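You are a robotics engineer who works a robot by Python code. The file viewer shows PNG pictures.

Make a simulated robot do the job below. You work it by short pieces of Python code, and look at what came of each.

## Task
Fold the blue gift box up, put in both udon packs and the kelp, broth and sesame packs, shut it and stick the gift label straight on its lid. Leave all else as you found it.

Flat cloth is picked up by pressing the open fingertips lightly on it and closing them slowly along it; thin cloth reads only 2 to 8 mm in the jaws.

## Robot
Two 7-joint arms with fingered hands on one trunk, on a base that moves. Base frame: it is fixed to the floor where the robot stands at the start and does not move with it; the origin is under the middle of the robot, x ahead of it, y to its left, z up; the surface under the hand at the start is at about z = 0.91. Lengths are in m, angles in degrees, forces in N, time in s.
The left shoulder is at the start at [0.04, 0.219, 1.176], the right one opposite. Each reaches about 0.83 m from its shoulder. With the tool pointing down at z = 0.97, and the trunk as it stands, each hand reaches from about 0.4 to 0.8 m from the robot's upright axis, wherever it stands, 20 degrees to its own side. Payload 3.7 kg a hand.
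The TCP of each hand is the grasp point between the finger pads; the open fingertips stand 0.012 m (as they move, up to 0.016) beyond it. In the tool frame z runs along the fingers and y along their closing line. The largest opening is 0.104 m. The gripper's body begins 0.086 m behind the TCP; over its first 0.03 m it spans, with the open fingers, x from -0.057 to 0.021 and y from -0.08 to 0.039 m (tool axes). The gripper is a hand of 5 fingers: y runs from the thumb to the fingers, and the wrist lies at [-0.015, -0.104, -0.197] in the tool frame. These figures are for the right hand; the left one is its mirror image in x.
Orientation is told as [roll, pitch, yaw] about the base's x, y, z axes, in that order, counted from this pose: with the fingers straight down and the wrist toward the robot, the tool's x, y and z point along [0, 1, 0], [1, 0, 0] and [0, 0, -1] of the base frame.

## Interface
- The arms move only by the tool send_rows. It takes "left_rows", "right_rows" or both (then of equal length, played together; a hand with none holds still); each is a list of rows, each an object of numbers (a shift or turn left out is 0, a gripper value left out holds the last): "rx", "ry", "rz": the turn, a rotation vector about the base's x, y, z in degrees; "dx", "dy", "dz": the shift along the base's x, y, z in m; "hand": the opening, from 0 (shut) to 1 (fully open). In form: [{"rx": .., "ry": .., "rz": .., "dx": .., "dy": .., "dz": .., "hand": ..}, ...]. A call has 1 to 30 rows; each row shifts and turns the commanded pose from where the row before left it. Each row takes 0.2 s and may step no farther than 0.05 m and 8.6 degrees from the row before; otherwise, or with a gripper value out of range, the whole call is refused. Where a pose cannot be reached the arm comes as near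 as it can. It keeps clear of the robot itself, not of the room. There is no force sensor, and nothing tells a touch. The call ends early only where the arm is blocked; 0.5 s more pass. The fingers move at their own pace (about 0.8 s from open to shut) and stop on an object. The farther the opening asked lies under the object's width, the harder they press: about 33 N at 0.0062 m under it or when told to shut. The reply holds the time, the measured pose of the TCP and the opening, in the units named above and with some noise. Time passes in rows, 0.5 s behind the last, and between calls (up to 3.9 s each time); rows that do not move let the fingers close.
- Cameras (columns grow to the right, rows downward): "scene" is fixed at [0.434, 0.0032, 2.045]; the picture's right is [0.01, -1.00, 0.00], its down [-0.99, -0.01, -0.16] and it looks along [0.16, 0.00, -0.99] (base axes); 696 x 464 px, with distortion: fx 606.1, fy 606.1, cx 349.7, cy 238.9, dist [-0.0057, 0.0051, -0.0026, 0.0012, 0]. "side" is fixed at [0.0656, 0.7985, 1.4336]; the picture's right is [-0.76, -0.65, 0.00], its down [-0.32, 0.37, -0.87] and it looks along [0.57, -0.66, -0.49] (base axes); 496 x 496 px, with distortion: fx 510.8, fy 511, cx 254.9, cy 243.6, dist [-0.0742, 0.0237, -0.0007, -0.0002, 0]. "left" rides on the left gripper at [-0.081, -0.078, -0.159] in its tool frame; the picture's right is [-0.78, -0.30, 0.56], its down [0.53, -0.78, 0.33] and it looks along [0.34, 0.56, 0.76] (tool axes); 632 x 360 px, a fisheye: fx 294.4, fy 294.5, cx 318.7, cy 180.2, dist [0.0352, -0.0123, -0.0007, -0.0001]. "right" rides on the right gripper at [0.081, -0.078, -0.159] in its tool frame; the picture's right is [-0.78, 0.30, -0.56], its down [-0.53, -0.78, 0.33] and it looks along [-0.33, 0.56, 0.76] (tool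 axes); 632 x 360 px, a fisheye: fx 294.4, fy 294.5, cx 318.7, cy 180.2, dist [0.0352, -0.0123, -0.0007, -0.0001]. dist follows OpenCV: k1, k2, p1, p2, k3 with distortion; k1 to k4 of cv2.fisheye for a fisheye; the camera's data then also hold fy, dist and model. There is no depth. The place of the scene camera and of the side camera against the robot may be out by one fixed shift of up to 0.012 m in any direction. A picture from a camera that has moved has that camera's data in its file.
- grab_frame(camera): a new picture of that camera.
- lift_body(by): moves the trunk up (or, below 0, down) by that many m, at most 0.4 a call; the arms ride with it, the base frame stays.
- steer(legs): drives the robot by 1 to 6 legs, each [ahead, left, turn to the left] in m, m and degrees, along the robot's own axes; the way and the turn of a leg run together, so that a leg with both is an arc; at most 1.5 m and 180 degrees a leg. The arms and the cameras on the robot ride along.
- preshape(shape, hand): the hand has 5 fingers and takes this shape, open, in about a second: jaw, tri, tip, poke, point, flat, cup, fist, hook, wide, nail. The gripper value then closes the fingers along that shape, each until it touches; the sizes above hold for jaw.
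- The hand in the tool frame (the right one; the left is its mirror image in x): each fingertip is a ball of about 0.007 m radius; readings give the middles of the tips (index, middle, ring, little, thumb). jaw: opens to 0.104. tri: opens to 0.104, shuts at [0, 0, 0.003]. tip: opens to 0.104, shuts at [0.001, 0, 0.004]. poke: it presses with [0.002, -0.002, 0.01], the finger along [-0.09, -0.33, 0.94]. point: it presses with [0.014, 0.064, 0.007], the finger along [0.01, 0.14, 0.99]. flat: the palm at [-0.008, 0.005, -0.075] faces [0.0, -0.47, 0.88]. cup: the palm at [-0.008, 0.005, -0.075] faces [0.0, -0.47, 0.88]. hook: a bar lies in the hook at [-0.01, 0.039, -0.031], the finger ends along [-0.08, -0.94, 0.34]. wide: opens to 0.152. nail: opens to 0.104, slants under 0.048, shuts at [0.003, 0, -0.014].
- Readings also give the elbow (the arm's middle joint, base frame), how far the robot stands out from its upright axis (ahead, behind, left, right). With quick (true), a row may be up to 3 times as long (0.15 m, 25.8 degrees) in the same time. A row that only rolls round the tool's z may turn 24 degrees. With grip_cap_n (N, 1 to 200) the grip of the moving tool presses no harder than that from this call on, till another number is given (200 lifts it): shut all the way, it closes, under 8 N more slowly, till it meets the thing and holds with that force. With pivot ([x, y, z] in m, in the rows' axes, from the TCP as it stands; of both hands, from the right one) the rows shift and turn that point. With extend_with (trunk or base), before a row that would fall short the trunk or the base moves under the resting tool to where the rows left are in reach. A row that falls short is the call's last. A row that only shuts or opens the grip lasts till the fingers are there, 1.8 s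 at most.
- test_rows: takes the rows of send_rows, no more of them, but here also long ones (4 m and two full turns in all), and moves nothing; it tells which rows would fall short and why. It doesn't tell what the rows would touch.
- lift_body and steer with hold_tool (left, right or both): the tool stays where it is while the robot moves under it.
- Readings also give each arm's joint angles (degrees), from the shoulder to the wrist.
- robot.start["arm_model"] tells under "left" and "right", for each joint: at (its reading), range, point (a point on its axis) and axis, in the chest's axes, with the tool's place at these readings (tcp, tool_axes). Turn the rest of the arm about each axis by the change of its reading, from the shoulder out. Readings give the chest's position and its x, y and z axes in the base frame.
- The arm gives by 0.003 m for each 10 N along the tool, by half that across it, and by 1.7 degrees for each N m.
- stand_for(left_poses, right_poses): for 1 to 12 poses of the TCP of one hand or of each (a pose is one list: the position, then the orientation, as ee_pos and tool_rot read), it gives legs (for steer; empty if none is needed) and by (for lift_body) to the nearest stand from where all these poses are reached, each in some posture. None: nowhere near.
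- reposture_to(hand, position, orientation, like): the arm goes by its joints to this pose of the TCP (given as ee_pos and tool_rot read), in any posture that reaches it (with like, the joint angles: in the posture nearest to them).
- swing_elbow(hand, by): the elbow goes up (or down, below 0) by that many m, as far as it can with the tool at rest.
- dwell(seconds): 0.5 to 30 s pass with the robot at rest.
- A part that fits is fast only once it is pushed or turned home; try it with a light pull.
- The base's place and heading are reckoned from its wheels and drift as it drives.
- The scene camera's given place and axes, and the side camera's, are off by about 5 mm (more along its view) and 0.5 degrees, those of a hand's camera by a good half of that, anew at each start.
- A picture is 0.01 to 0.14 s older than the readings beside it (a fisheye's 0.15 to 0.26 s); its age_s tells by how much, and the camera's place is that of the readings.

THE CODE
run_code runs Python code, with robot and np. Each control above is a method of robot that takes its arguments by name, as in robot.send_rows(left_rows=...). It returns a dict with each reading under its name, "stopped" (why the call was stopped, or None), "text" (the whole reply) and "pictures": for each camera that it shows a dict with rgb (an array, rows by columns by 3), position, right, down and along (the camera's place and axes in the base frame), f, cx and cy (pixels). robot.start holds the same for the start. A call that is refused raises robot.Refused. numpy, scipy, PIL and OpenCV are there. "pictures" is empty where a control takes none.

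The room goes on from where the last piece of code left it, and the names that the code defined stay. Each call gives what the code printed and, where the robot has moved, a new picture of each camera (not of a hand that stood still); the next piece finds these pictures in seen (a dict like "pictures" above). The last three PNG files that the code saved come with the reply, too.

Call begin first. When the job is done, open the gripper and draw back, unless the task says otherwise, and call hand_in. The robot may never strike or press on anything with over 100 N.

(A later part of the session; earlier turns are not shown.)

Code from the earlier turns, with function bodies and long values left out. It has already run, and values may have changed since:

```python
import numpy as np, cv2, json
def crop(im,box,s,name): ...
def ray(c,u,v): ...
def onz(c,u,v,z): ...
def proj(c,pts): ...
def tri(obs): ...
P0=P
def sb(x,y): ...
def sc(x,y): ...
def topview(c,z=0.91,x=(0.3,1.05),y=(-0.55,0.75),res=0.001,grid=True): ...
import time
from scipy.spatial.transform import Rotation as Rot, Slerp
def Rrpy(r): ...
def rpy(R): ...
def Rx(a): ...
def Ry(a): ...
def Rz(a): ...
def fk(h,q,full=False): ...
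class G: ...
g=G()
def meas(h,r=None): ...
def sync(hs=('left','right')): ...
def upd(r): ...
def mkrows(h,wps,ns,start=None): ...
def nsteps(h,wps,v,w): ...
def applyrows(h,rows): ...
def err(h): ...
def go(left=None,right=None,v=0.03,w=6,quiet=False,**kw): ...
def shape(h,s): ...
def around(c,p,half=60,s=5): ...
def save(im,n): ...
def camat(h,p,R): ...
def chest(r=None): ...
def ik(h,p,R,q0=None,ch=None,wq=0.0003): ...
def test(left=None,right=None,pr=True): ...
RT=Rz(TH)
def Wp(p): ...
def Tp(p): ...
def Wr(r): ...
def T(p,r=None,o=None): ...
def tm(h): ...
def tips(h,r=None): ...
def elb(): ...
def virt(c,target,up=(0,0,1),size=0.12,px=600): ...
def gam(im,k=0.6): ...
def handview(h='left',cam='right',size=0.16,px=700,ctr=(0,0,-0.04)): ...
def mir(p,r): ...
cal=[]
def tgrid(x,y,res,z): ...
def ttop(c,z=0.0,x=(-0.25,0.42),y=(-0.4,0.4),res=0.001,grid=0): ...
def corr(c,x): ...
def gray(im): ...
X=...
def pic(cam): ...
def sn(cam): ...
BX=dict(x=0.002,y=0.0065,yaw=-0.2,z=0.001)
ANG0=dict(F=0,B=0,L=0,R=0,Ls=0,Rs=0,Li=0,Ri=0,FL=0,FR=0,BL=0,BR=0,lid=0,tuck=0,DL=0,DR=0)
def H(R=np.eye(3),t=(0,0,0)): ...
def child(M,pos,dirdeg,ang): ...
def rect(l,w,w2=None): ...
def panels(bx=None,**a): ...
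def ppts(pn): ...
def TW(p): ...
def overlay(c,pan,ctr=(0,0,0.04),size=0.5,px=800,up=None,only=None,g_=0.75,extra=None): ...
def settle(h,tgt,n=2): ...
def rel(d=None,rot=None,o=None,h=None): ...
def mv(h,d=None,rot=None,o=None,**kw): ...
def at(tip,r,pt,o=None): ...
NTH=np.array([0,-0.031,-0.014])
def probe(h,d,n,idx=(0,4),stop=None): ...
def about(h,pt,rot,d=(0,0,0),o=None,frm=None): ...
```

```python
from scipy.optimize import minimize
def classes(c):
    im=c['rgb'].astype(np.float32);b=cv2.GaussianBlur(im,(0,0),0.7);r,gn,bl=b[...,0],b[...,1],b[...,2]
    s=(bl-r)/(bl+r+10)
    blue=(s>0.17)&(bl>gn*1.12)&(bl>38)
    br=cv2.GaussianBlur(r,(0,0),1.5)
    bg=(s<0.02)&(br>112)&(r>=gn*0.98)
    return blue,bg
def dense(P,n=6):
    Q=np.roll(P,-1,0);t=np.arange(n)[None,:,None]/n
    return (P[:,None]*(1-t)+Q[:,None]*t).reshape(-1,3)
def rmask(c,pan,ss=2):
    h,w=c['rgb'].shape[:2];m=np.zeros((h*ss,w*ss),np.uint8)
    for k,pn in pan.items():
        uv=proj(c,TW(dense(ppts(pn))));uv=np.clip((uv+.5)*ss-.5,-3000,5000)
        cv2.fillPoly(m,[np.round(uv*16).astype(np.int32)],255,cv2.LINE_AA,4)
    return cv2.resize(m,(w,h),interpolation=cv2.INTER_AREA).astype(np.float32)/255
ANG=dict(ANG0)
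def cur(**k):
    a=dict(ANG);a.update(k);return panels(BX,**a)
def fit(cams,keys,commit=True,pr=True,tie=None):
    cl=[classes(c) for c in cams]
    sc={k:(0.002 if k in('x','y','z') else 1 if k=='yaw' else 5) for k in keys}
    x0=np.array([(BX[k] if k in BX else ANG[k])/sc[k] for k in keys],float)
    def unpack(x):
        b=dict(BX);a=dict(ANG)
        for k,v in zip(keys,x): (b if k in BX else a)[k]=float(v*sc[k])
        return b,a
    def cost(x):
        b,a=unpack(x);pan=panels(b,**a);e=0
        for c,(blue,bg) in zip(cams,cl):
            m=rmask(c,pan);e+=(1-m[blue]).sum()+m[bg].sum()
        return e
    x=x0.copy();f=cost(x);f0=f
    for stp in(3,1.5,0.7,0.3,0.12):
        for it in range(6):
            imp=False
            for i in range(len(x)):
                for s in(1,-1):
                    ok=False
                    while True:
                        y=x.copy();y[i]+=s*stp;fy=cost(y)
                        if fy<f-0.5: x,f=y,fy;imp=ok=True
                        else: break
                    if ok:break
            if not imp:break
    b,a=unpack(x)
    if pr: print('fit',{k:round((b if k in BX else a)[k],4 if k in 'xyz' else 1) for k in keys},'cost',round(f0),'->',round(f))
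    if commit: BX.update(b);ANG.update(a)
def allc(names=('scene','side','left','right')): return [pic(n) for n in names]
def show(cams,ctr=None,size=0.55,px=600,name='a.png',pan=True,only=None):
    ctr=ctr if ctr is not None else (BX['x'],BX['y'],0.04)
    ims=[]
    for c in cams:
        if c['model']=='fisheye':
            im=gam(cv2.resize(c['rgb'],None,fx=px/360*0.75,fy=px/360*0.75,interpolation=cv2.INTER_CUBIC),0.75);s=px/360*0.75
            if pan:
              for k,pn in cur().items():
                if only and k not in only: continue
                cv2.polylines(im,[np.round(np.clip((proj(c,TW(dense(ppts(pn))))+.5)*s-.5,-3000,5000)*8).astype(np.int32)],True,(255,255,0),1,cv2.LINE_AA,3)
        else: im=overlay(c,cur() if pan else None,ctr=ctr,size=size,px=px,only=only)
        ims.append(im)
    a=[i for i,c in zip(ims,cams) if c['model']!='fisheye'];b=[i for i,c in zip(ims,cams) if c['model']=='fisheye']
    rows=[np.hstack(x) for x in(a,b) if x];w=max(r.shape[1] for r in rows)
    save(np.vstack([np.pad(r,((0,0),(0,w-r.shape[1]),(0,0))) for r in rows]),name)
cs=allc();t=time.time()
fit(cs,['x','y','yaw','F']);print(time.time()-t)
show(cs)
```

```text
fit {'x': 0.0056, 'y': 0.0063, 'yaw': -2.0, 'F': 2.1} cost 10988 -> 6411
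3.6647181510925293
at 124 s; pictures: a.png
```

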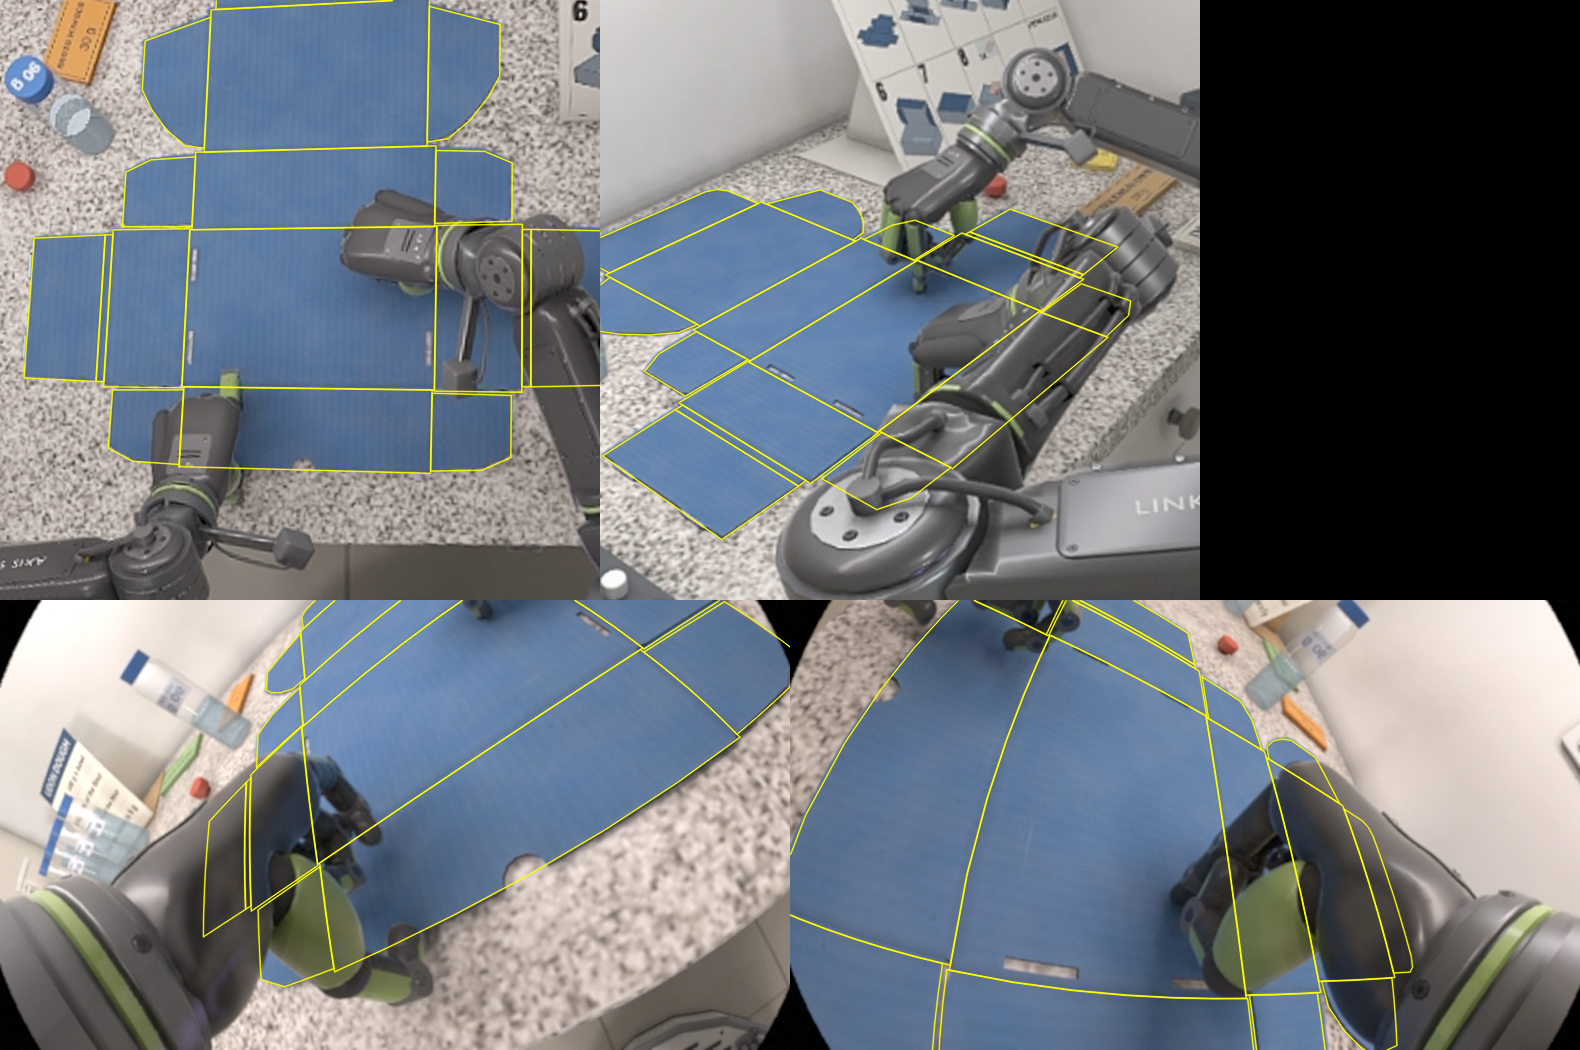

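```python
ANG['F']=0
mv('left',[-0.015,0,0.01],quiet=True);mv('right',[0,0,0.035],quiet=True)
shape('right','tri')
Rr=T([0.04,-0.035,0.03],[0,0,85],1.0)
L=at(NTH,[0,-2.5,-2],[-0.162,0.045,0.02],0.45)
go(left=L,right=Rr);settle('left',L);settle('right',Rr)
print(tips('right'))
mv('right',[0,0,-0.013],v=0.01,quiet=True)
probe('right',[0,0,-0.0015],7,(0,1,4),3.0)
mv('left',[0,0,-0.009],v=0.01,quiet=True)
probe('left',[0,0,-0.001],6,(0,4),1.6)
cs=allc();fit(cs,['x','y','yaw'])
```

```text
left pos [0.4695 0.2705 0.9168] rot [0.3, -2.4, 4.6] err mm [-1.  -1.8 -0.6] [0.3 0.1 0.3] w 0.0462
right pos [0.6476 0.2118 0.941 ] rot [0.3, -0.1, 91.6] err mm [-1.  -0.8  1. ] [0.1 0.3 0.3] w 0.103
[[ 0.0381  0.0229  0.0274]
 [ 0.0551  0.0241  0.0275]
 [ 0.0659 -0.0432  0.0861]
 [ 0.0761 -0.0451  0.0932]
 [ 0.0366 -0.0922  0.0296]]
0 tcp [ 0.0414 -0.0344  0.0172] e [0.2 0.1 1.7] er [-0.  -0.1  0.2] tips [ 0.0381  0.0225  0.0129  0.0552  0.0237  0.013   0.0369 -0.0926  0.0151]
1 tcp [ 0.0403 -0.0354  0.0152] e [-0.9 -0.9  1.2] er [ 0.1 -0.  -0. ] tips [ 0.0372  0.0216  0.011   0.0543  0.0226  0.0111  0.0356 -0.0935  0.013 ]
2 tcp [ 0.0405 -0.0352  0.015 ] e [-0.7 -0.6  2.5] er [ 0.1 -0.1  0.2] tips [ 0.0372  0.0218  0.0108  0.0543  0.023   0.0109  0.036  -0.0933  0.0128]
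3 tcp [ 0.0405 -0.0354  0.0147] e [-0.7 -0.8  3.7] er [ 0.3 -0.1  0.1] tips [ 0.0373  0.0216  0.0107  0.0544  0.0228  0.0108  0.0359 -0.0935  0.0123]
0 tcp [-0.13    0.0444 -0.0018] e [-0.1  0.9  1. ] er [-0.1  0.2  0.1] tips [-0.1002  0.0424  0.0133 -0.1612  0.0444  0.0113]
1 tcp [-0.1285  0.0443 -0.0032] e [1.4 0.8 0.6] er [-0.1  0.2  0.1] tips [-0.0987  0.0422  0.0119 -0.1597  0.0443  0.0099]
2 tcp [-0.13    0.0446 -0.0037] e [-0.1  1.1  1.1] er [-0.1  0.1  0.1] tips [-0.1002  0.0426  0.0115 -0.1612  0.0446  0.0093]
3 tcp [-0.13    0.0442 -0.0042] e [-0.1  0.7  1.6] er [-0.1  0.1  0.1] tips [-0.1002  0.0422  0.011  -0.1613  0.0442  0.0088]
fit {'x': 0.0058, 'y': 0.0063, 'yaw': -2.0} cost 6336 -> 6308
at 136 s; pictures: scene, right, left, side
```

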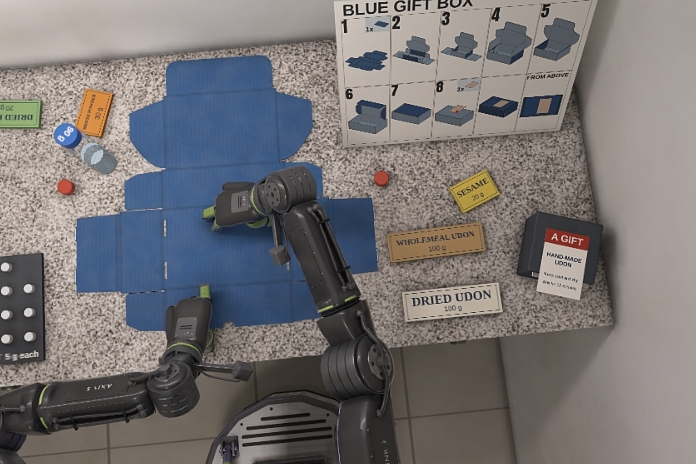

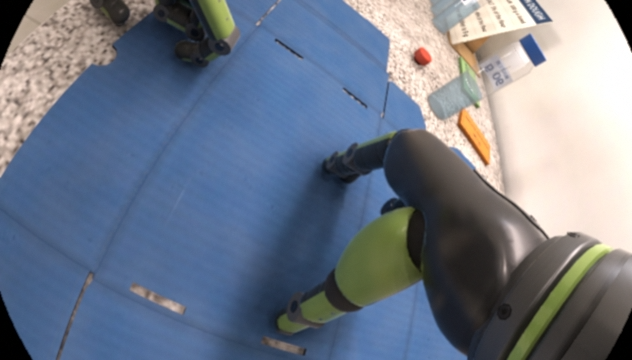

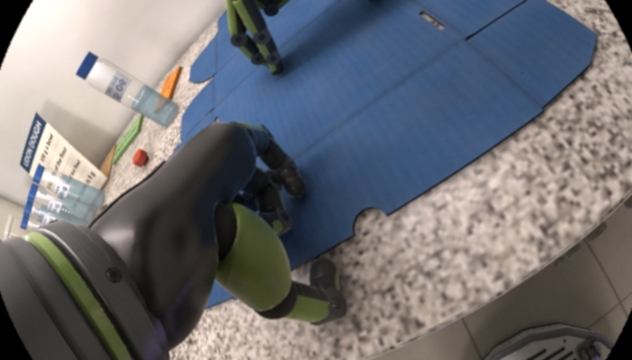

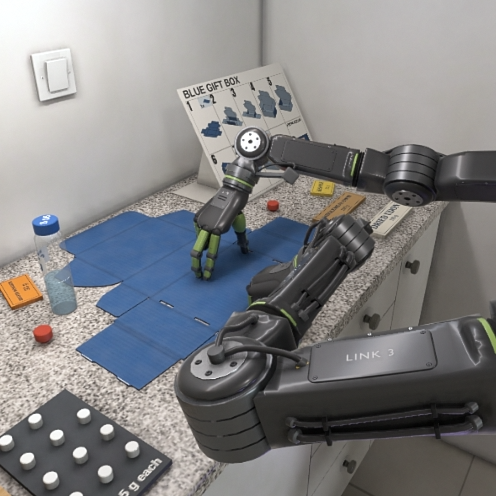

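```python
go(right=about('right',tips('right')[0],[1.3,0,0],[0,0,-0.0005]));print(tips('right')[[0,1,4]])
probe('left',[0.002,0,-0.0008],2,(0,4))
r=go(left=(None,None,0.0),grip_cap_n=5);upd(robot.dwell(seconds=1.0))
print(g.last['left_fingertips'],g.last['left_gripper_width'],tips('left')[[0,4]])
a=overlay(pic('left'),None,ctr=(-0.15,0.04,0),size=0.16,px=600)
probe('left',[0.0003,0,0.003],4,(0,4))
cs=allc();fit(cs,['x','y','yaw','F'])
b=overlay(cs[2],None,ctr=(-0.15,0.04,0),size=0.16,px=600)
save(np.hstack([a,b]),'a.png')
```

```text
right pos [0.6502 0.213  0.923 ] rot [0.3, -1.5, 91.2] err mm [-1.3 -0.8  4.4] [0.4 0.2 0. ] w 0.1028
[[ 0.0386  0.0223  0.0104]
 [ 0.0555  0.0241  0.0103]
 [ 0.0363 -0.0941  0.0096]]
0 tcp [-0.128   0.0443 -0.004 ] e [0.  0.2 0.7] er [-0.1  0.1  0.1] tips [-0.0999  0.0419  0.0115 -0.1593  0.0443  0.009 ]
1 tcp [-0.1245  0.0429 -0.0043] e [ 1.5 -1.2  1.2] er [ 0.2 -0.4  0.1] tips [-0.0953  0.0405  0.0117 -0.1559  0.0428  0.0084]
left pos [0.4773 0.2727 0.9046] rot [0.1, -2.7, 4.5] err mm [ 0.6 -2.3  1.7] [ 0.2 -0.4  0.2] w 0.0368
[[-0.0046, 0.0067, -0.0141], [0.0089, -0.0039, -0.0472], [0.0248, -0.0077, -0.0554], [0.0369, -0.0083, -0.0601], [-0.0011, -0.0291, -0.0151]] 0.0201 [[-0.1176  0.0383  0.0102]
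 [-0.1533  0.0429  0.0095]]
0 tcp [-0.1254  0.0437 -0.0044] e [-2.1  0.6 -3.2] er [ 0.5 -0.   0.1] tips [-0.1227  0.0387  0.0108 -0.149   0.0421  0.009 ]
1 tcp [-0.1278  0.0447 -0.002 ] e [-4.9  1.6 -3.8] er [ 0.5 -0.   0.1] tips [-0.1304  0.0398  0.0144 -0.1438  0.0415  0.0122]
2 tcp [-0.1251  0.0438  0.002 ] e [-2.4  0.7 -2.8] er [ 0.3 -0.   0.1] tips [-0.127   0.0389  0.0174 -0.1388  0.0406  0.0174]
3 tcp [-0.1248  0.0441  0.0052] e [-2.5  0.9 -2.6] er [ 0.3 -0.   0.1] tips [-0.1255  0.0398  0.0205 -0.1386  0.0409  0.0206]
fit {'x': 0.016, 'y': 0.0052, 'yaw': -2.9, 'F': 4.1} cost 18816 -> 6419
at 149 s; pictures: scene, right, left, side, a.png
```

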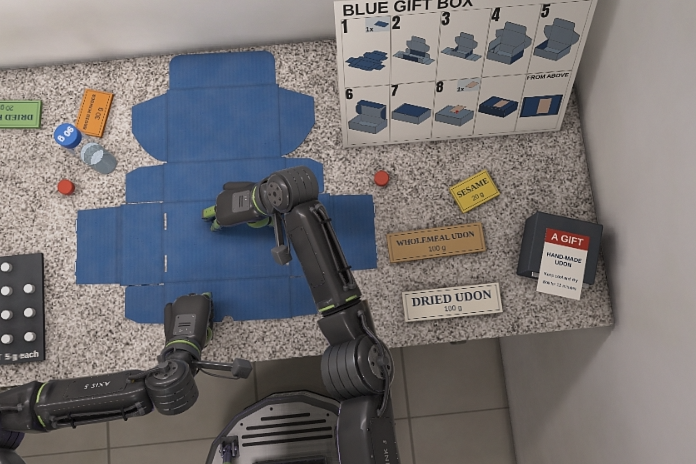

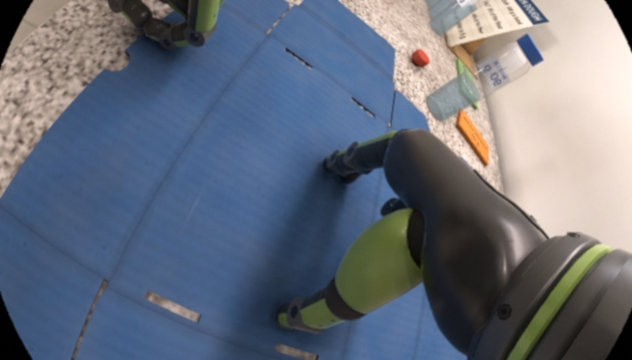

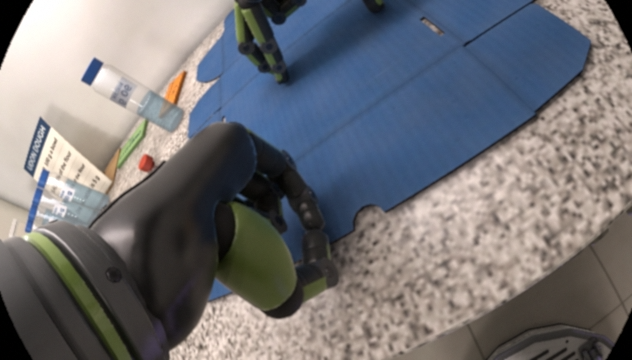

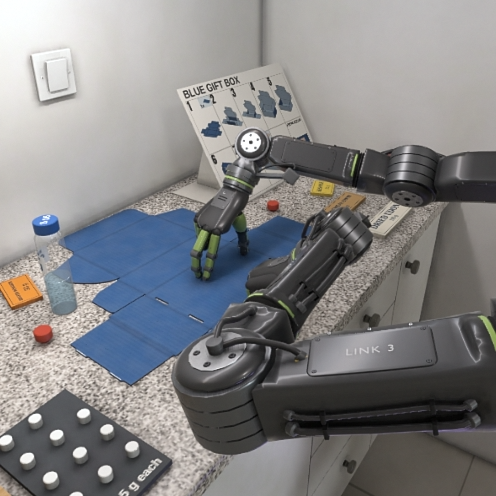

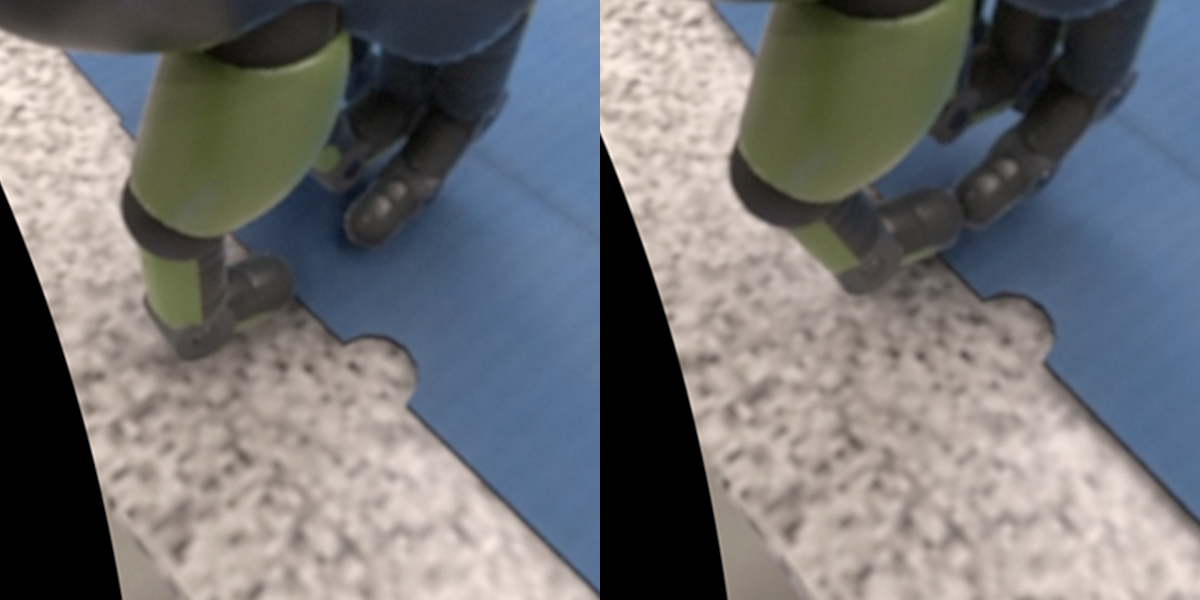

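```python
keep=(dict(BX),dict(ANG))
BX.update(x=0.002,y=0.0065,yaw=-0.2);ANG.update(ANG0)
cs0=[corr(P0['scene'],X['scene']),corr(P0['side'],X['side'])]+[corr(c,X[h]) for h,c,_,_ in cal[:4]]
fit(cs0,['x','y','yaw','z','F','L','R','B'])
BX.update(keep[0]);ANG.update(keep[1])
fit(cs,['x','y','yaw','F','L','R','B','FL','FR'],commit=False)
a=overlay(cs[3],None,ctr=(-0.13,-0.04,0),size=0.22,px=700)
b=overlay(cs[2],None,ctr=(-0.14,-0.08,0),size=0.22,px=700)
save(np.hstack([a,b]),'a.png')
save(overlay(cs[1],None,ctr=(0.02,0.15,0),size=0.4,px=900),'b.png')
```

```text
fit {'x': 0.002, 'y': 0.0069, 'yaw': -0.2, 'z': 0.0004, 'F': 0.0, 'L': 0.6, 'R': 0.0, 'B': 0.0} cost 9248 -> 9098
fit {'x': 0.016, 'y': 0.0056, 'yaw': -2.9, 'F': 4.1, 'L': 0.0, 'R': 0.0, 'B': 0.6, 'FL': 41.5, 'FR': 0.0} cost 6419 -> 5817
at 149 s; pictures: a.png, b.png
```

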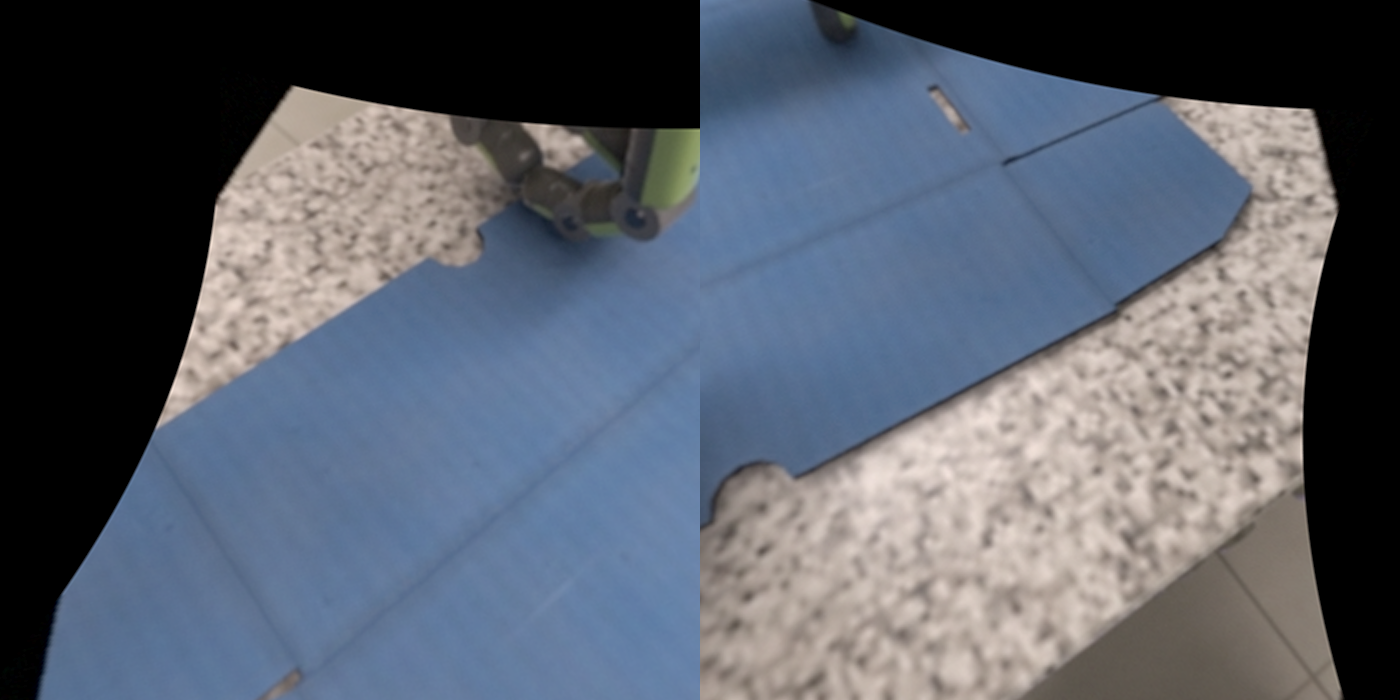

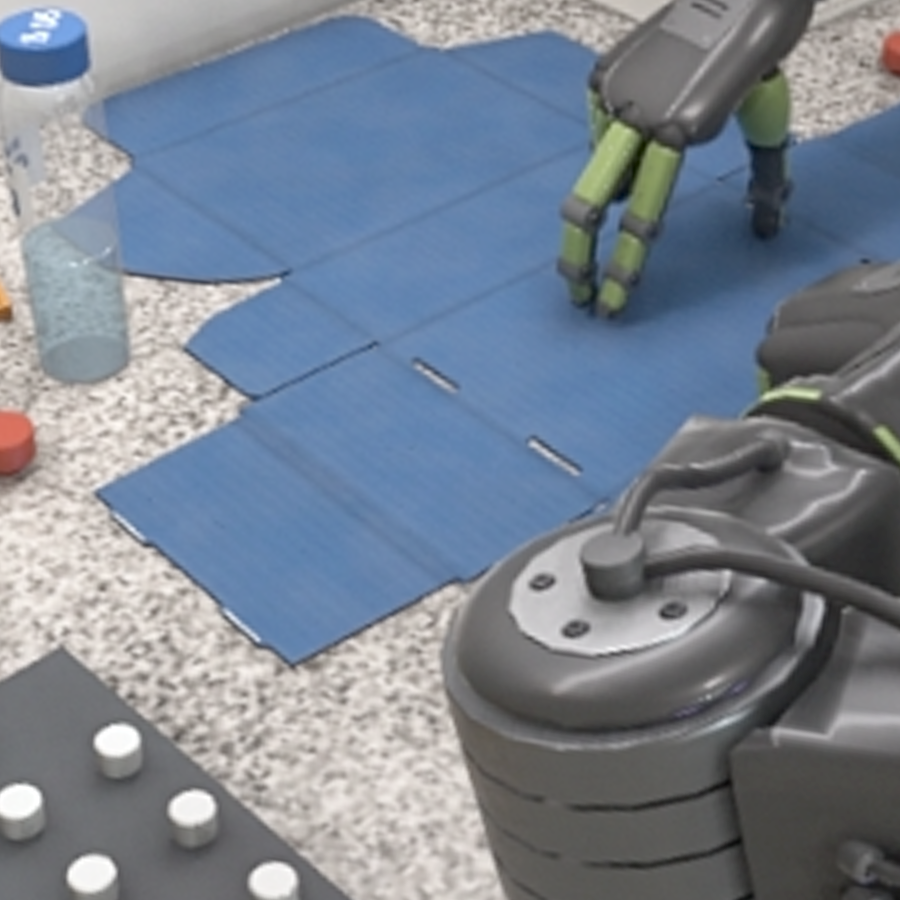

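```python
go(left=(None,None,0.45),grip_cap_n=200,quiet=True);upd(robot.dwell(seconds=0.5))
def Bp(p):
    return Rz(BX['yaw'])@np.array(p,float)+[BX['x'],BX['y'],0]
def Bi(p): return (np.array(p,float)-[BX['x'],BX['y'],0])@Rz(BX['yaw'])
L=at(NTH,[0,-5,-3],Bp([-0.168,0.04,0.018]));go(left=L,quiet=True);settle('left',L)
L=at(NTH,[0,-5,-3],Bp([-0.166,0.04,0.0085]));go(left=L,quiet=True,v=0.005);settle('left',L,1)
print(Bi(tips('left')[[0,4]]))
for i in range(4):
    mv('left',[0.002,0,0],quiet=True);print(Bi(tips('left')[4]))
    if Bi(tips('left')[4])[0]>-0.1595:break
for i in range(4):
    mv('left',[0.0005,0,0.003],quiet=True);print(Bi(tips('left')[4]))
cs=allc();fit(cs,['x','y','yaw','F'])
save(overlay(cs[2],None,ctr=(-0.14,0.02,0),size=0.18,px=600),'a.png')
```

```text
[[-0.1047  0.0398  0.0155]
 [-0.165   0.0398  0.0097]]
[-0.163   0.0404  0.0089]
[-0.1611  0.0402  0.0096]
[-0.1591  0.0394  0.0106]
[-0.1589  0.041   0.0129]
[-0.158   0.0407  0.0164]
[-0.158   0.0418  0.0177]
[-0.1562  0.0408  0.0215]
fit {'x': 0.0163, 'y': 0.0052, 'yaw': -2.9, 'F': 4.1} cost 6881 -> 6840
at 167 s; pictures: scene, left, side, a.png
```

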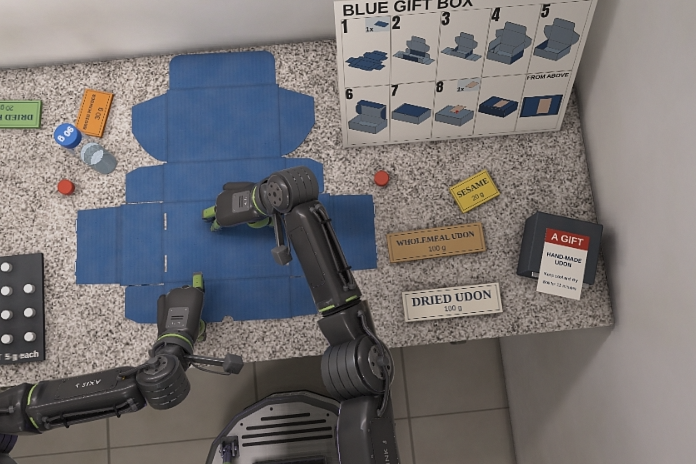

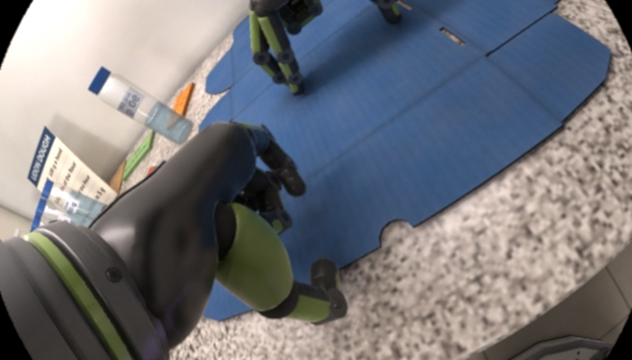

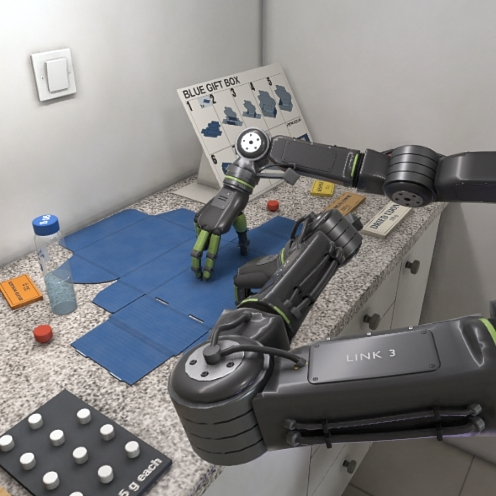

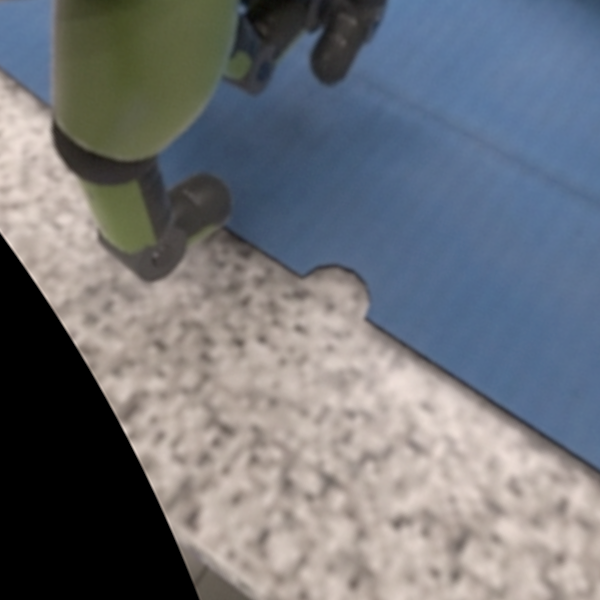

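```python
PNT={'right':np.array([0.014,0.063,0.0]),'left':np.array([-0.014,0.063,0.0])}
go(left=rel([-0.01,0.03,0.05],h='left'),right=rel([0,0,0.05],h='right'),quiet=True)
go(left=T([-0.09,0.12,0.08],[0,-20,-20]),right=T([-0.05,-0.12,0.08],[0,-20,25]),quiet=True)
shape('left','point');shape('right','point')
pL=np.array([0.02,0.095]);pR=np.array([0.02,-0.095])
L=at(PNT['left'],[0,-22,-25],Bp([*pL,0.018]));Rr=at(PNT['right'],[0,-22,25],Bp([*pR,0.018]))
go(left=L,right=Rr,quiet=True);settle('left',L);settle('right',Rr)
def press2(n=8,step=0.0015,thr=2.5,hs=('left','right'),idx=0):
    e0={h:(err(h)[0]@RT)[2] for h in hs};z0={h:tips(h)[idx][2] for h in hs};done={h:False for h in hs};tot={h:0 for h in hs}
    for i in range(n):
        act=[h for h in hs if not done[h]]
        if not act:break
        go(**{h:rel([0,0,-step],h=h) for h in act},quiet=True)
        for h in act:
            tot[h]+=step;z=tips(h)[idx][2];lag=(tot[h]-(z0[h]-z))*1000
            if lag>thr: done[h]=True
    for h in hs: print(h,'tip',tips(h)[idx],'lag mm',round((tot[h]-(z0[h]-tips(h)[idx][2]))*1000,1),'arm',round((err(h)[0]@RT)[2]-e0[h],1),g.last[h+'_fingertips'][idx])
press2(n=10,thr=3.0)
a0,b0=tips('left')[0],tips('right')[0]
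tg=dict(x=-0.03,y=0.0,yaw=0)
dl=np.r_[pL+[tg['x'],tg['y']],0]-Bp([*pL,0]);dr=np.r_[pR+[tg['x'],tg['y']],0]-Bp([*pR,0])
go(left=rel(dl,h='left'),right=rel(dr,h='right'),v=0.008)
print(tips('left')[0]-a0,tips('right')[0]-b0)
BX.update(tg);cs=allc();fit(cs,['x','y','yaw','F'])
```

```text
left tip [0.0415 0.0992 0.0086] lag mm 3.3 arm 0.9 [-0.0141, 0.0644, -0.0008]
right tip [ 0.029  -0.0925  0.0111] lag mm 4.1 arm -0.2 [0.0138, 0.0622, 0.0]
left pos [0.5347 0.3687 0.895 ] rot [-0.1, -22.4, -18.8] err mm [-1.  -1.9  3.2] [ 0.  -0.2  0. ] w 0.0
right pos [0.5614 0.1036 0.8992] rot [0.2, -22.1, 31.1] err mm [-1.7 -1.1  2.3] [0.2 0.2 0. ] w 0.0
[-0.0501 -0.0035  0.0001] [-0.0411 -0.0045  0.0015]
fit {'x': 0.0176, 'y': 0.0047, 'yaw': -2.9, 'F': 1.4} cost 105840 -> 5164
at 189 s; pictures: scene, right, left, side
```

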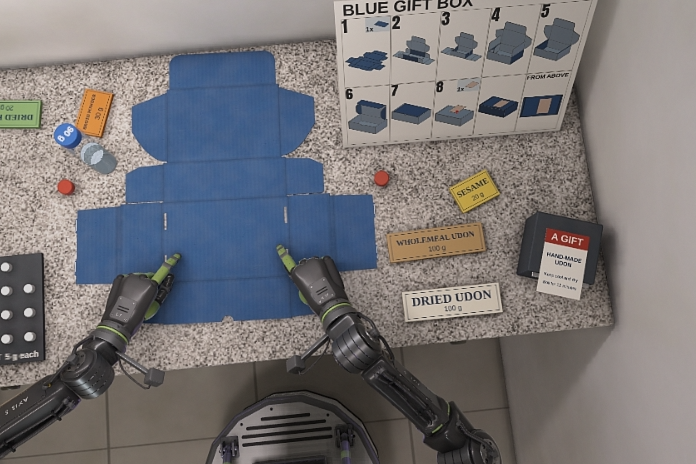

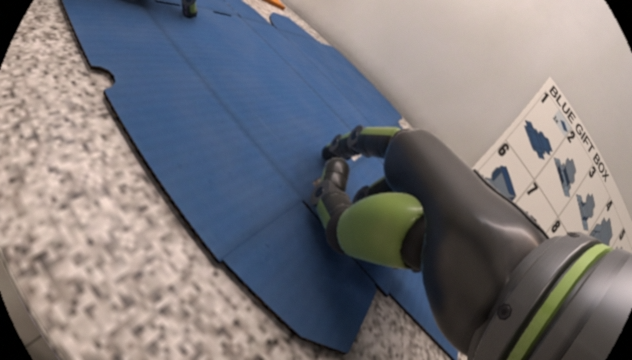

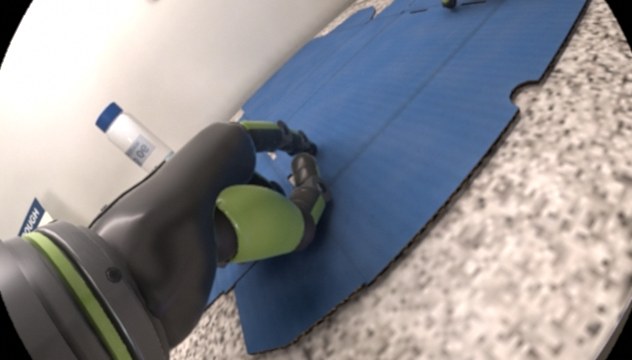

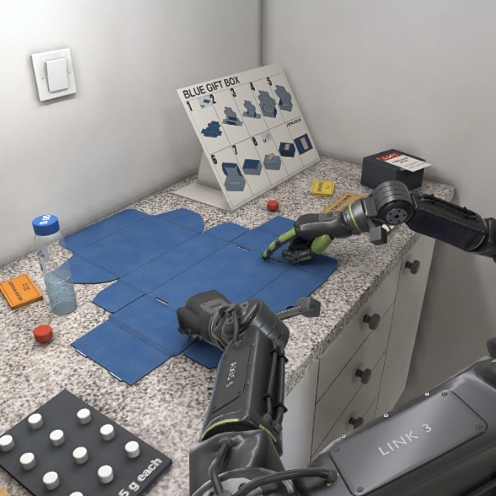

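```python
MCP=np.array([[.010,.029,-.085],[-.010,.031,-.085],[-.028,.028,-.086],[-.046,.022,-.090]])
CURL=[[(.008,.020,-.038),(.006,-.002,-.040),(.005,-.006,-.057)],[(-.01,.033,-.033),(-.009,.004,-.031),(-.009,-.004,-.047)],[(-.027,.029,-.039),(-.026,.002,-.039),(-.025,-.007,-.055)],[(-.042,.024,-.052),(-.038,.002,-.047),(-.036,-.008,-.061)]]
J1=[[(.008,.046,-.039),(.007,.055,-.0135),(.006,.058,.003)],[(-.01,.064,-.043),(-.01,.066,-.014),(-.0105,.059,.004)],[(-.028,.056,-.045),(-.028,.062,-.017),(-.027,.06,0)],[(-.045,.044,-.057),(-.044,.053,-.035),(-.043,.057,-.019)],[(.003,-.043,-.053),(.001,-.057,-.02),(0,-.06,.002)]]
J4=[[(.008,.042,-.038),(.007,.038,-.011),(.006,.028,.004)],[(-.01,.053,-.036),(-.01,.042,-.008),(-.0105,.028,.004)],[(-.028,.047,-.04),(-.028,.04,-.012),(-.027,.028,.001)],[(-.045,.036,-.052),(-.044,.036,-.028),(-.043,.03,-.012)],[(.003,-.041,-.054),(.001,-.04,-.018),(0,-.0285,.003)]]
J0=[[(.008,.020,-.038),(.007,.012,-.012),(.006,.007,.004)],[(-.01,.036,-.033),(-.01,.021,-.008),(-.0105,.007,.004)],[(-.028,.03,-.038),(-.028,.018,-.012),(-.027,.008,0)],[(-.045,.02,-.05),(-.044,.015,-.028),(-.042,.01,-.012)],[(.003,-.029,-.052),(.001,-.018,-.02),(0,-.008,.003)]]
JW=[[(.008,.066,-.054),(.007,.08,-.031),(.007,.082,-.015)],[(-.01,.075,-.058),(-.01,.086,-.03),(-.0105,.0835,-.013)],[(-.028,.068,-.06),(-.028,.081,-.034),(-.027,.083,-.017)],[(-.045,.055,-.07),(-.044,.069,-.051),(-.045,.076,-.036)],[(.003,-.043,-.055),(.001,-.067,-.03),(0,-.084,-.016)]]
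def straight(i,t): return [tuple(MCP[i]+(np.array(t)-MCP[i])*k+np.array([0,.003,-.004])*(k<1)) for k in(.52,.81,1)]
def lerp(a,b,t): return np.array(a)*(1-t)+np.array(b)*t
def joints(s,o):
    if s in('jaw','tri','tip'):
        J=lerp(J4,J1,(o-.4)/.6) if o>.4 else lerp(J0,J4,o/.4)
        for i in {'jaw':[],'tri':[2,3],'tip':[1,2,3]}[s]:J[i]=CURL[i]
        if s=='tip':J[0,:,0]-=.005
        return J
    if s=='wide': return lerp(J1,JW,(o-.684)/.316) if o>.684 else joints('jaw',o/.684)
    if s=='poke': return np.array([[(.005,.015,-.037),(.003,.006,-.011),(.002,.001,.003)]]+CURL[1:]+[[(.004,-.043,-.057),(.006,-.023,-.028),(.007,-.002,-.041)]])
    if s=='point': return np.array([[(.012,.052,-.042),(.013,.061,-.016),(.014,.063,0)]]+CURL[1:]+[[(.012,-.017,-.053),(.016,.008,-.029),(.018,.0305,-.027)]])
    if s=='fist': return np.array(CURL+[[(.012,-.027,-.052),(.016,-.007,-.024),(.019,.018,-.02)]])
    if s=='nail':
        t=(min(o,.46)-.15)/.3
        return np.array([lerp([(.006,.051,-.038),(.004,.035,-.017),(.003,.0145,-.014)],[(.004,.058,-.042),(.002,.05,-.019),(0,.031,-.014)],t)]+CURL[1:]+[lerp([(.003,-.041,-.053),(.002,-.038,-.021),(.002,-.015,-.0146)],[(.003,-.041,-.053),(.001,-.053,-.022),(.001,-.031,-.014)],t)])
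    if s=='flat': return np.array([straight(i,t) for i,t in enumerate([(.012,.095,-.025),(-.0115,.106,-.019),(-.031,.0945,-.02),(-.055,.076,-.037)])]+[[(.03,.006,-.078),(.037,.034,-.06),(.041,.056,-.047)]])
    if s=='hook': return np.array([[(.009,.06,-.05),(.009,.05,-.023),(.008,.033,-.018)],[(-.01,.068,-.046),(-.01,.054,-.018),(-.0105,.037,-.011)],[(-.028,.06,-.048),(-.028,.047,-.021),(-.028,.031,-.015)],[(-.046,.042,-.06),(-.047,.036,-.036),(-.047,.022,-.03)],[(.034,.003,-.076),(.043,.028,-.056),(.0485,.048,-.042)]])
FN=['idx','mid','ring','lit','th']
def hspheres(h,s,o,pose):
    J=joints(s,o);caps=[]
    for i in range(4):
        caps+=[(MCP[i],J[i][0],.010,.008,FN[i]+'1'),(J[i][0],J[i][1],.008,.0075,FN[i]+'2'),(J[i][1],J[i][2],.0075,.0073,FN[i]+'3')]
        caps.append(([-.015+(MCP[i][0]+.018)*.45,-.035,-.122],MCP[i]+[0,-.004,-.003],.022,.013,'palm'))
    caps+=[([.006,-.028,-.10],J[4][0],.016,.012,'th1'),(J[4][0],J[4][1],.011,.009,'th2'),(J[4][1],J[4][2],.009,.0077,'th3')]
    caps+=[([-.015,-.05,-.13],[-.015,-.07,-.155],.03,.036,'wr'),([-.015,-.085,-.175],[-.015,-.104,-.197],.042,.056,'wr'),([.02,-.095,-.17],[.075,-.09,-.175],.01,.01,'cam'),([.087,-.086,-.171],[.087,-.086,-.171],.026,.026,'cam')]
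    P=[];Rr=[];N=[]
    for a,b,ra,rb,nm in caps:
        a=np.array(a);b=np.array(b);n=max(2,int(np.linalg.norm(a-b)/.005)+1)
        for t in np.linspace(0,1,n):P.append(a+(b-a)*t);Rr.append(ra+(rb-ra)*t);N.append(nm)
    P=np.array(P)
    if h=='left':P[:,0]*=-1
    return Tp(P@pose[1].T+pose[0]),np.array(Rr),np.array(N)
def pdist(P,pn):
    M,poly=pn;q=(P-M[:3,3])@M[:3,:3];A=np.array(poly,float);B=np.roll(A,-1,0);E=B-A
    d=q[:,None,:2]-A[None];t=np.clip((d*E).sum(-1)/(E*E).sum(-1),0,1)
    e=np.linalg.norm(d-t[...,None]*E,axis=-1).min(1);cr=E[None,:,0]*d[...,1]-E[None,:,1]*d[...,0]
    ins=(cr>=0).all(1)|(cr<=0).all(1)
    return np.hypot(np.where(ins,0,e),q[:,2])-0.001
OBST={'bottle':([.188,.225,0],[.188,.225,.165],.022),'stand':([-.04,-.64,.03],[-.09,-.65,.05],.085),'capL':([.148,.302,0],[.148,.302,.008],.017),'capR':([.104,-.298,0],[.104,-.298,.008],.017)}
CARD=(H(np.array([[.5,0,-.866],[0,1,0],[.866,0,.5]]),(.172,-.45,0)),rect(.27,.215))
def clear(h,s,o,pose,pan=None,thr=0.012,skip=()):
    P,Rr,N=hspheres(h,s,o,pose);out={}
    D={k:pdist(P,pn)-Rr for k,pn in (pan or {}).items() if k not in skip}
    D['table']=np.where(P[:,0]>-.213,P[:,2],np.hypot(np.maximum(P[:,2],0),P[:,0]+.213))-Rr;D['card']=pdist(P,CARD)-Rr;D['wall']=.40-P[:,0]-Rr
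    for k,(a,b,r) in OBST.items():
        a=np.array(a);e=np.array(b)-a;t=np.clip((P-a)@e/(e@e),0,1);D[k]=np.linalg.norm(P-a-t[:,None]*e,axis=1)-r-Rr
    for k,d in D.items():
        if d.min()<thr:
            out[k]=' '.join(f'{n}:{d[N==n].min()*1000:.0f}' for n in sorted(set(N[d<thr]),key=lambda n:d[N==n].min())[:3])
    return out
def hh(sl,ol,pl,sr,orr,pr):
    A,ra,na=hspheres('left',sl,ol,pl);B,rb,nb=hspheres('right',sr,orr,pr)
    d=np.linalg.norm(A[:,None]-B[None],axis=-1)-ra[:,None]-rb[None];i,j=np.unravel_index(d.argmin(),d.shape)
    return round(d.min()*1000),str(na[i]),str(nb[j])
for h in('left','right'): print(clear(h,'point',1,meas(h),cur(),skip=list(ANG0)))
FLAT={'right':np.array([-.0115,.106,-.019]),'left':np.array([.0115,.106,-.019])}
go(left=rel([0,0,0.04],h='left'),right=rel([0,0,0.04],h='right'),quiet=True)
L=at(FLAT['left'],[0,0,-25],Bp([*pL,0.05]));Rr=at(FLAT['right'],[0,0,25],Bp([*pR,0.05]))
go(left=L,right=Rr,quiet=True);shape('left','flat');shape('right','flat')
L=at(FLAT['left'],[0,0,-25],Bp([*pL,0.016]));Rr=at(FLAT['right'],[0,0,25],Bp([*pR,0.016]))
go(left=L,right=Rr,quiet=True,v=0.01);settle('left',L);settle('right',Rr)
for i in range(5):
    go(left=rel([0,0,-0.003],h='left'),right=rel([0,0,-0.003],h='right'),quiet=True)
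    for h in('left','right'): print(h,tips(h)[:3,2],(err(h)[0]@RT).round(1),(err(h)[1]@RT).round(1),g.last[h+'_fingertips'][1])
```

```text
{'base': 'idx3:-0 th3:8 th2:9', 'table': 'idx3:2 th2:6 th3:6'}
{'base': 'idx3:4 th3:11 th2:11', 'table': 'idx3:6 th2:10 th3:10'}
left [0.0198 0.0134 0.0185] [-1.9 -1.8  1. ] [-0.   0.1 -0. ] [0.0105, 0.1059, -0.019]
right [0.0197 0.0135 0.0184] [-1.4 -0.7  1.1] [0.1 0.2 0.3] [-0.0112, 0.1066, -0.019]
left [0.0158 0.0094 0.0145] [-2.1 -3.2 -0. ] [-0.   0.1 -0. ] [0.0105, 0.1059, -0.019]
right [0.0155 0.0093 0.0141] [-1.7 -1.9 -0.1] [0.2 0.2 0.3] [-0.0112, 0.1066, -0.019]
left [0.0141 0.0086 0.0128] [-1.8 -2.1  0.8] [-0.2 -0.1 -0. ] [0.0109, 0.1061, -0.0198]
right [0.0134 0.0081 0.0121] [-2.2 -0.7  0.6] [0.2 0.1 0.3] [-0.0108, 0.1073, -0.0199]
left [0.0127 0.009  0.0115] [-2.4 -2.3  2.1] [-0.2 -0.4 -0.1] [0.0106, 0.1082, -0.0215]
right [0.0124 0.0081 0.0111] [-1.  -0.9  2.1] [ 0.3 -0.2  0.4] [-0.0113, 0.1074, -0.0209]
left [0.0119 0.0076 0.0107] [-2.  -2.1  3.4] [-0.3 -0.9 -0.1] [0.0098, 0.1074, -0.0209]
right [0.0117 0.0079 0.0106] [-1.  -1.6  3.5] [ 0.4 -0.8  0.3] [-0.0101, 0.1067, -0.0211]
at 200 s; pictures: scene, right, left, side
```

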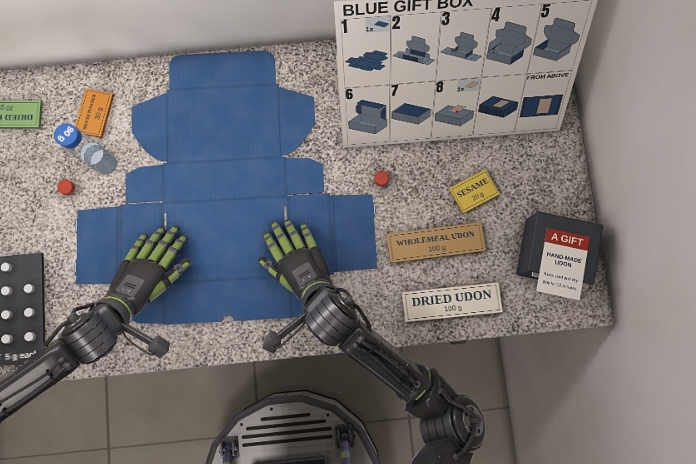

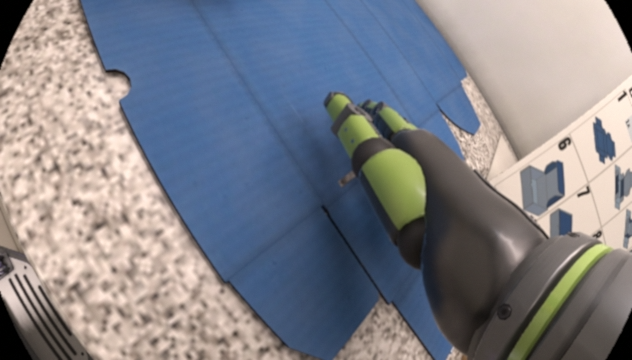

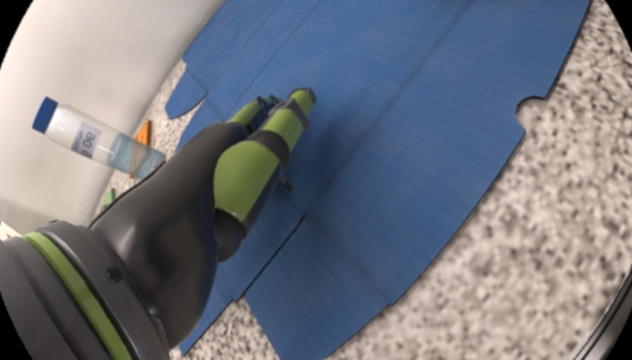

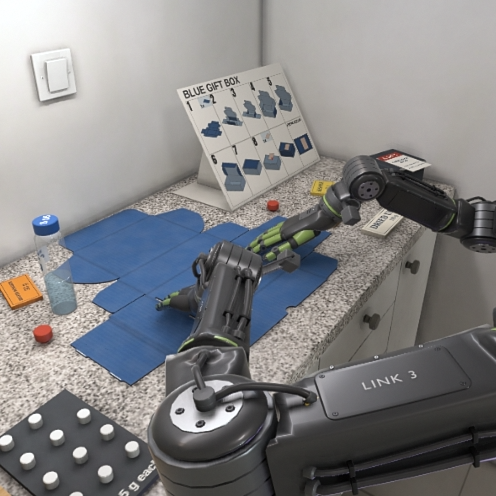

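```python
def drag(tg,hs=('left','right'),idx=1,v=0.008):
    kw={}
    for h in hs:
        t=tips(h)[idx];b=Bi(t);n=Rz(tg['yaw'])@b+[tg['x'],tg['y'],0];kw[h]=rel(n-t,h=h)
    go(**kw,v=v);BX.update(tg)
drag(dict(x=-0.03,y=0.0,yaw=0))
cs=allc();fit(cs,['x','y','yaw','F'])
for h in('left','right'): print(h,tips(h)[:3,2])
```

```text
left pos [0.4819 0.3598 0.8944] rot [-0.2, -1.0, -18.0] err mm [-0.3 -1.9  3.1] [-0.2 -0.8  0.3] w 0.0959
right pos [0.5108 0.1023 0.8948] rot [-0.4, -1.3, 31.2] err mm [ 0.3 -0.3  3.4] [ 0.4 -1.1  0.1] w 0.0961
fit {'x': 0.0168, 'y': 0.0052, 'yaw': -2.9, 'F': -0.4} cost 99406 -> 5810
left [0.0114 0.0076 0.0102]
right [0.0121 0.0072 0.0111]
at 202 s; pictures: scene, right, left, side
```

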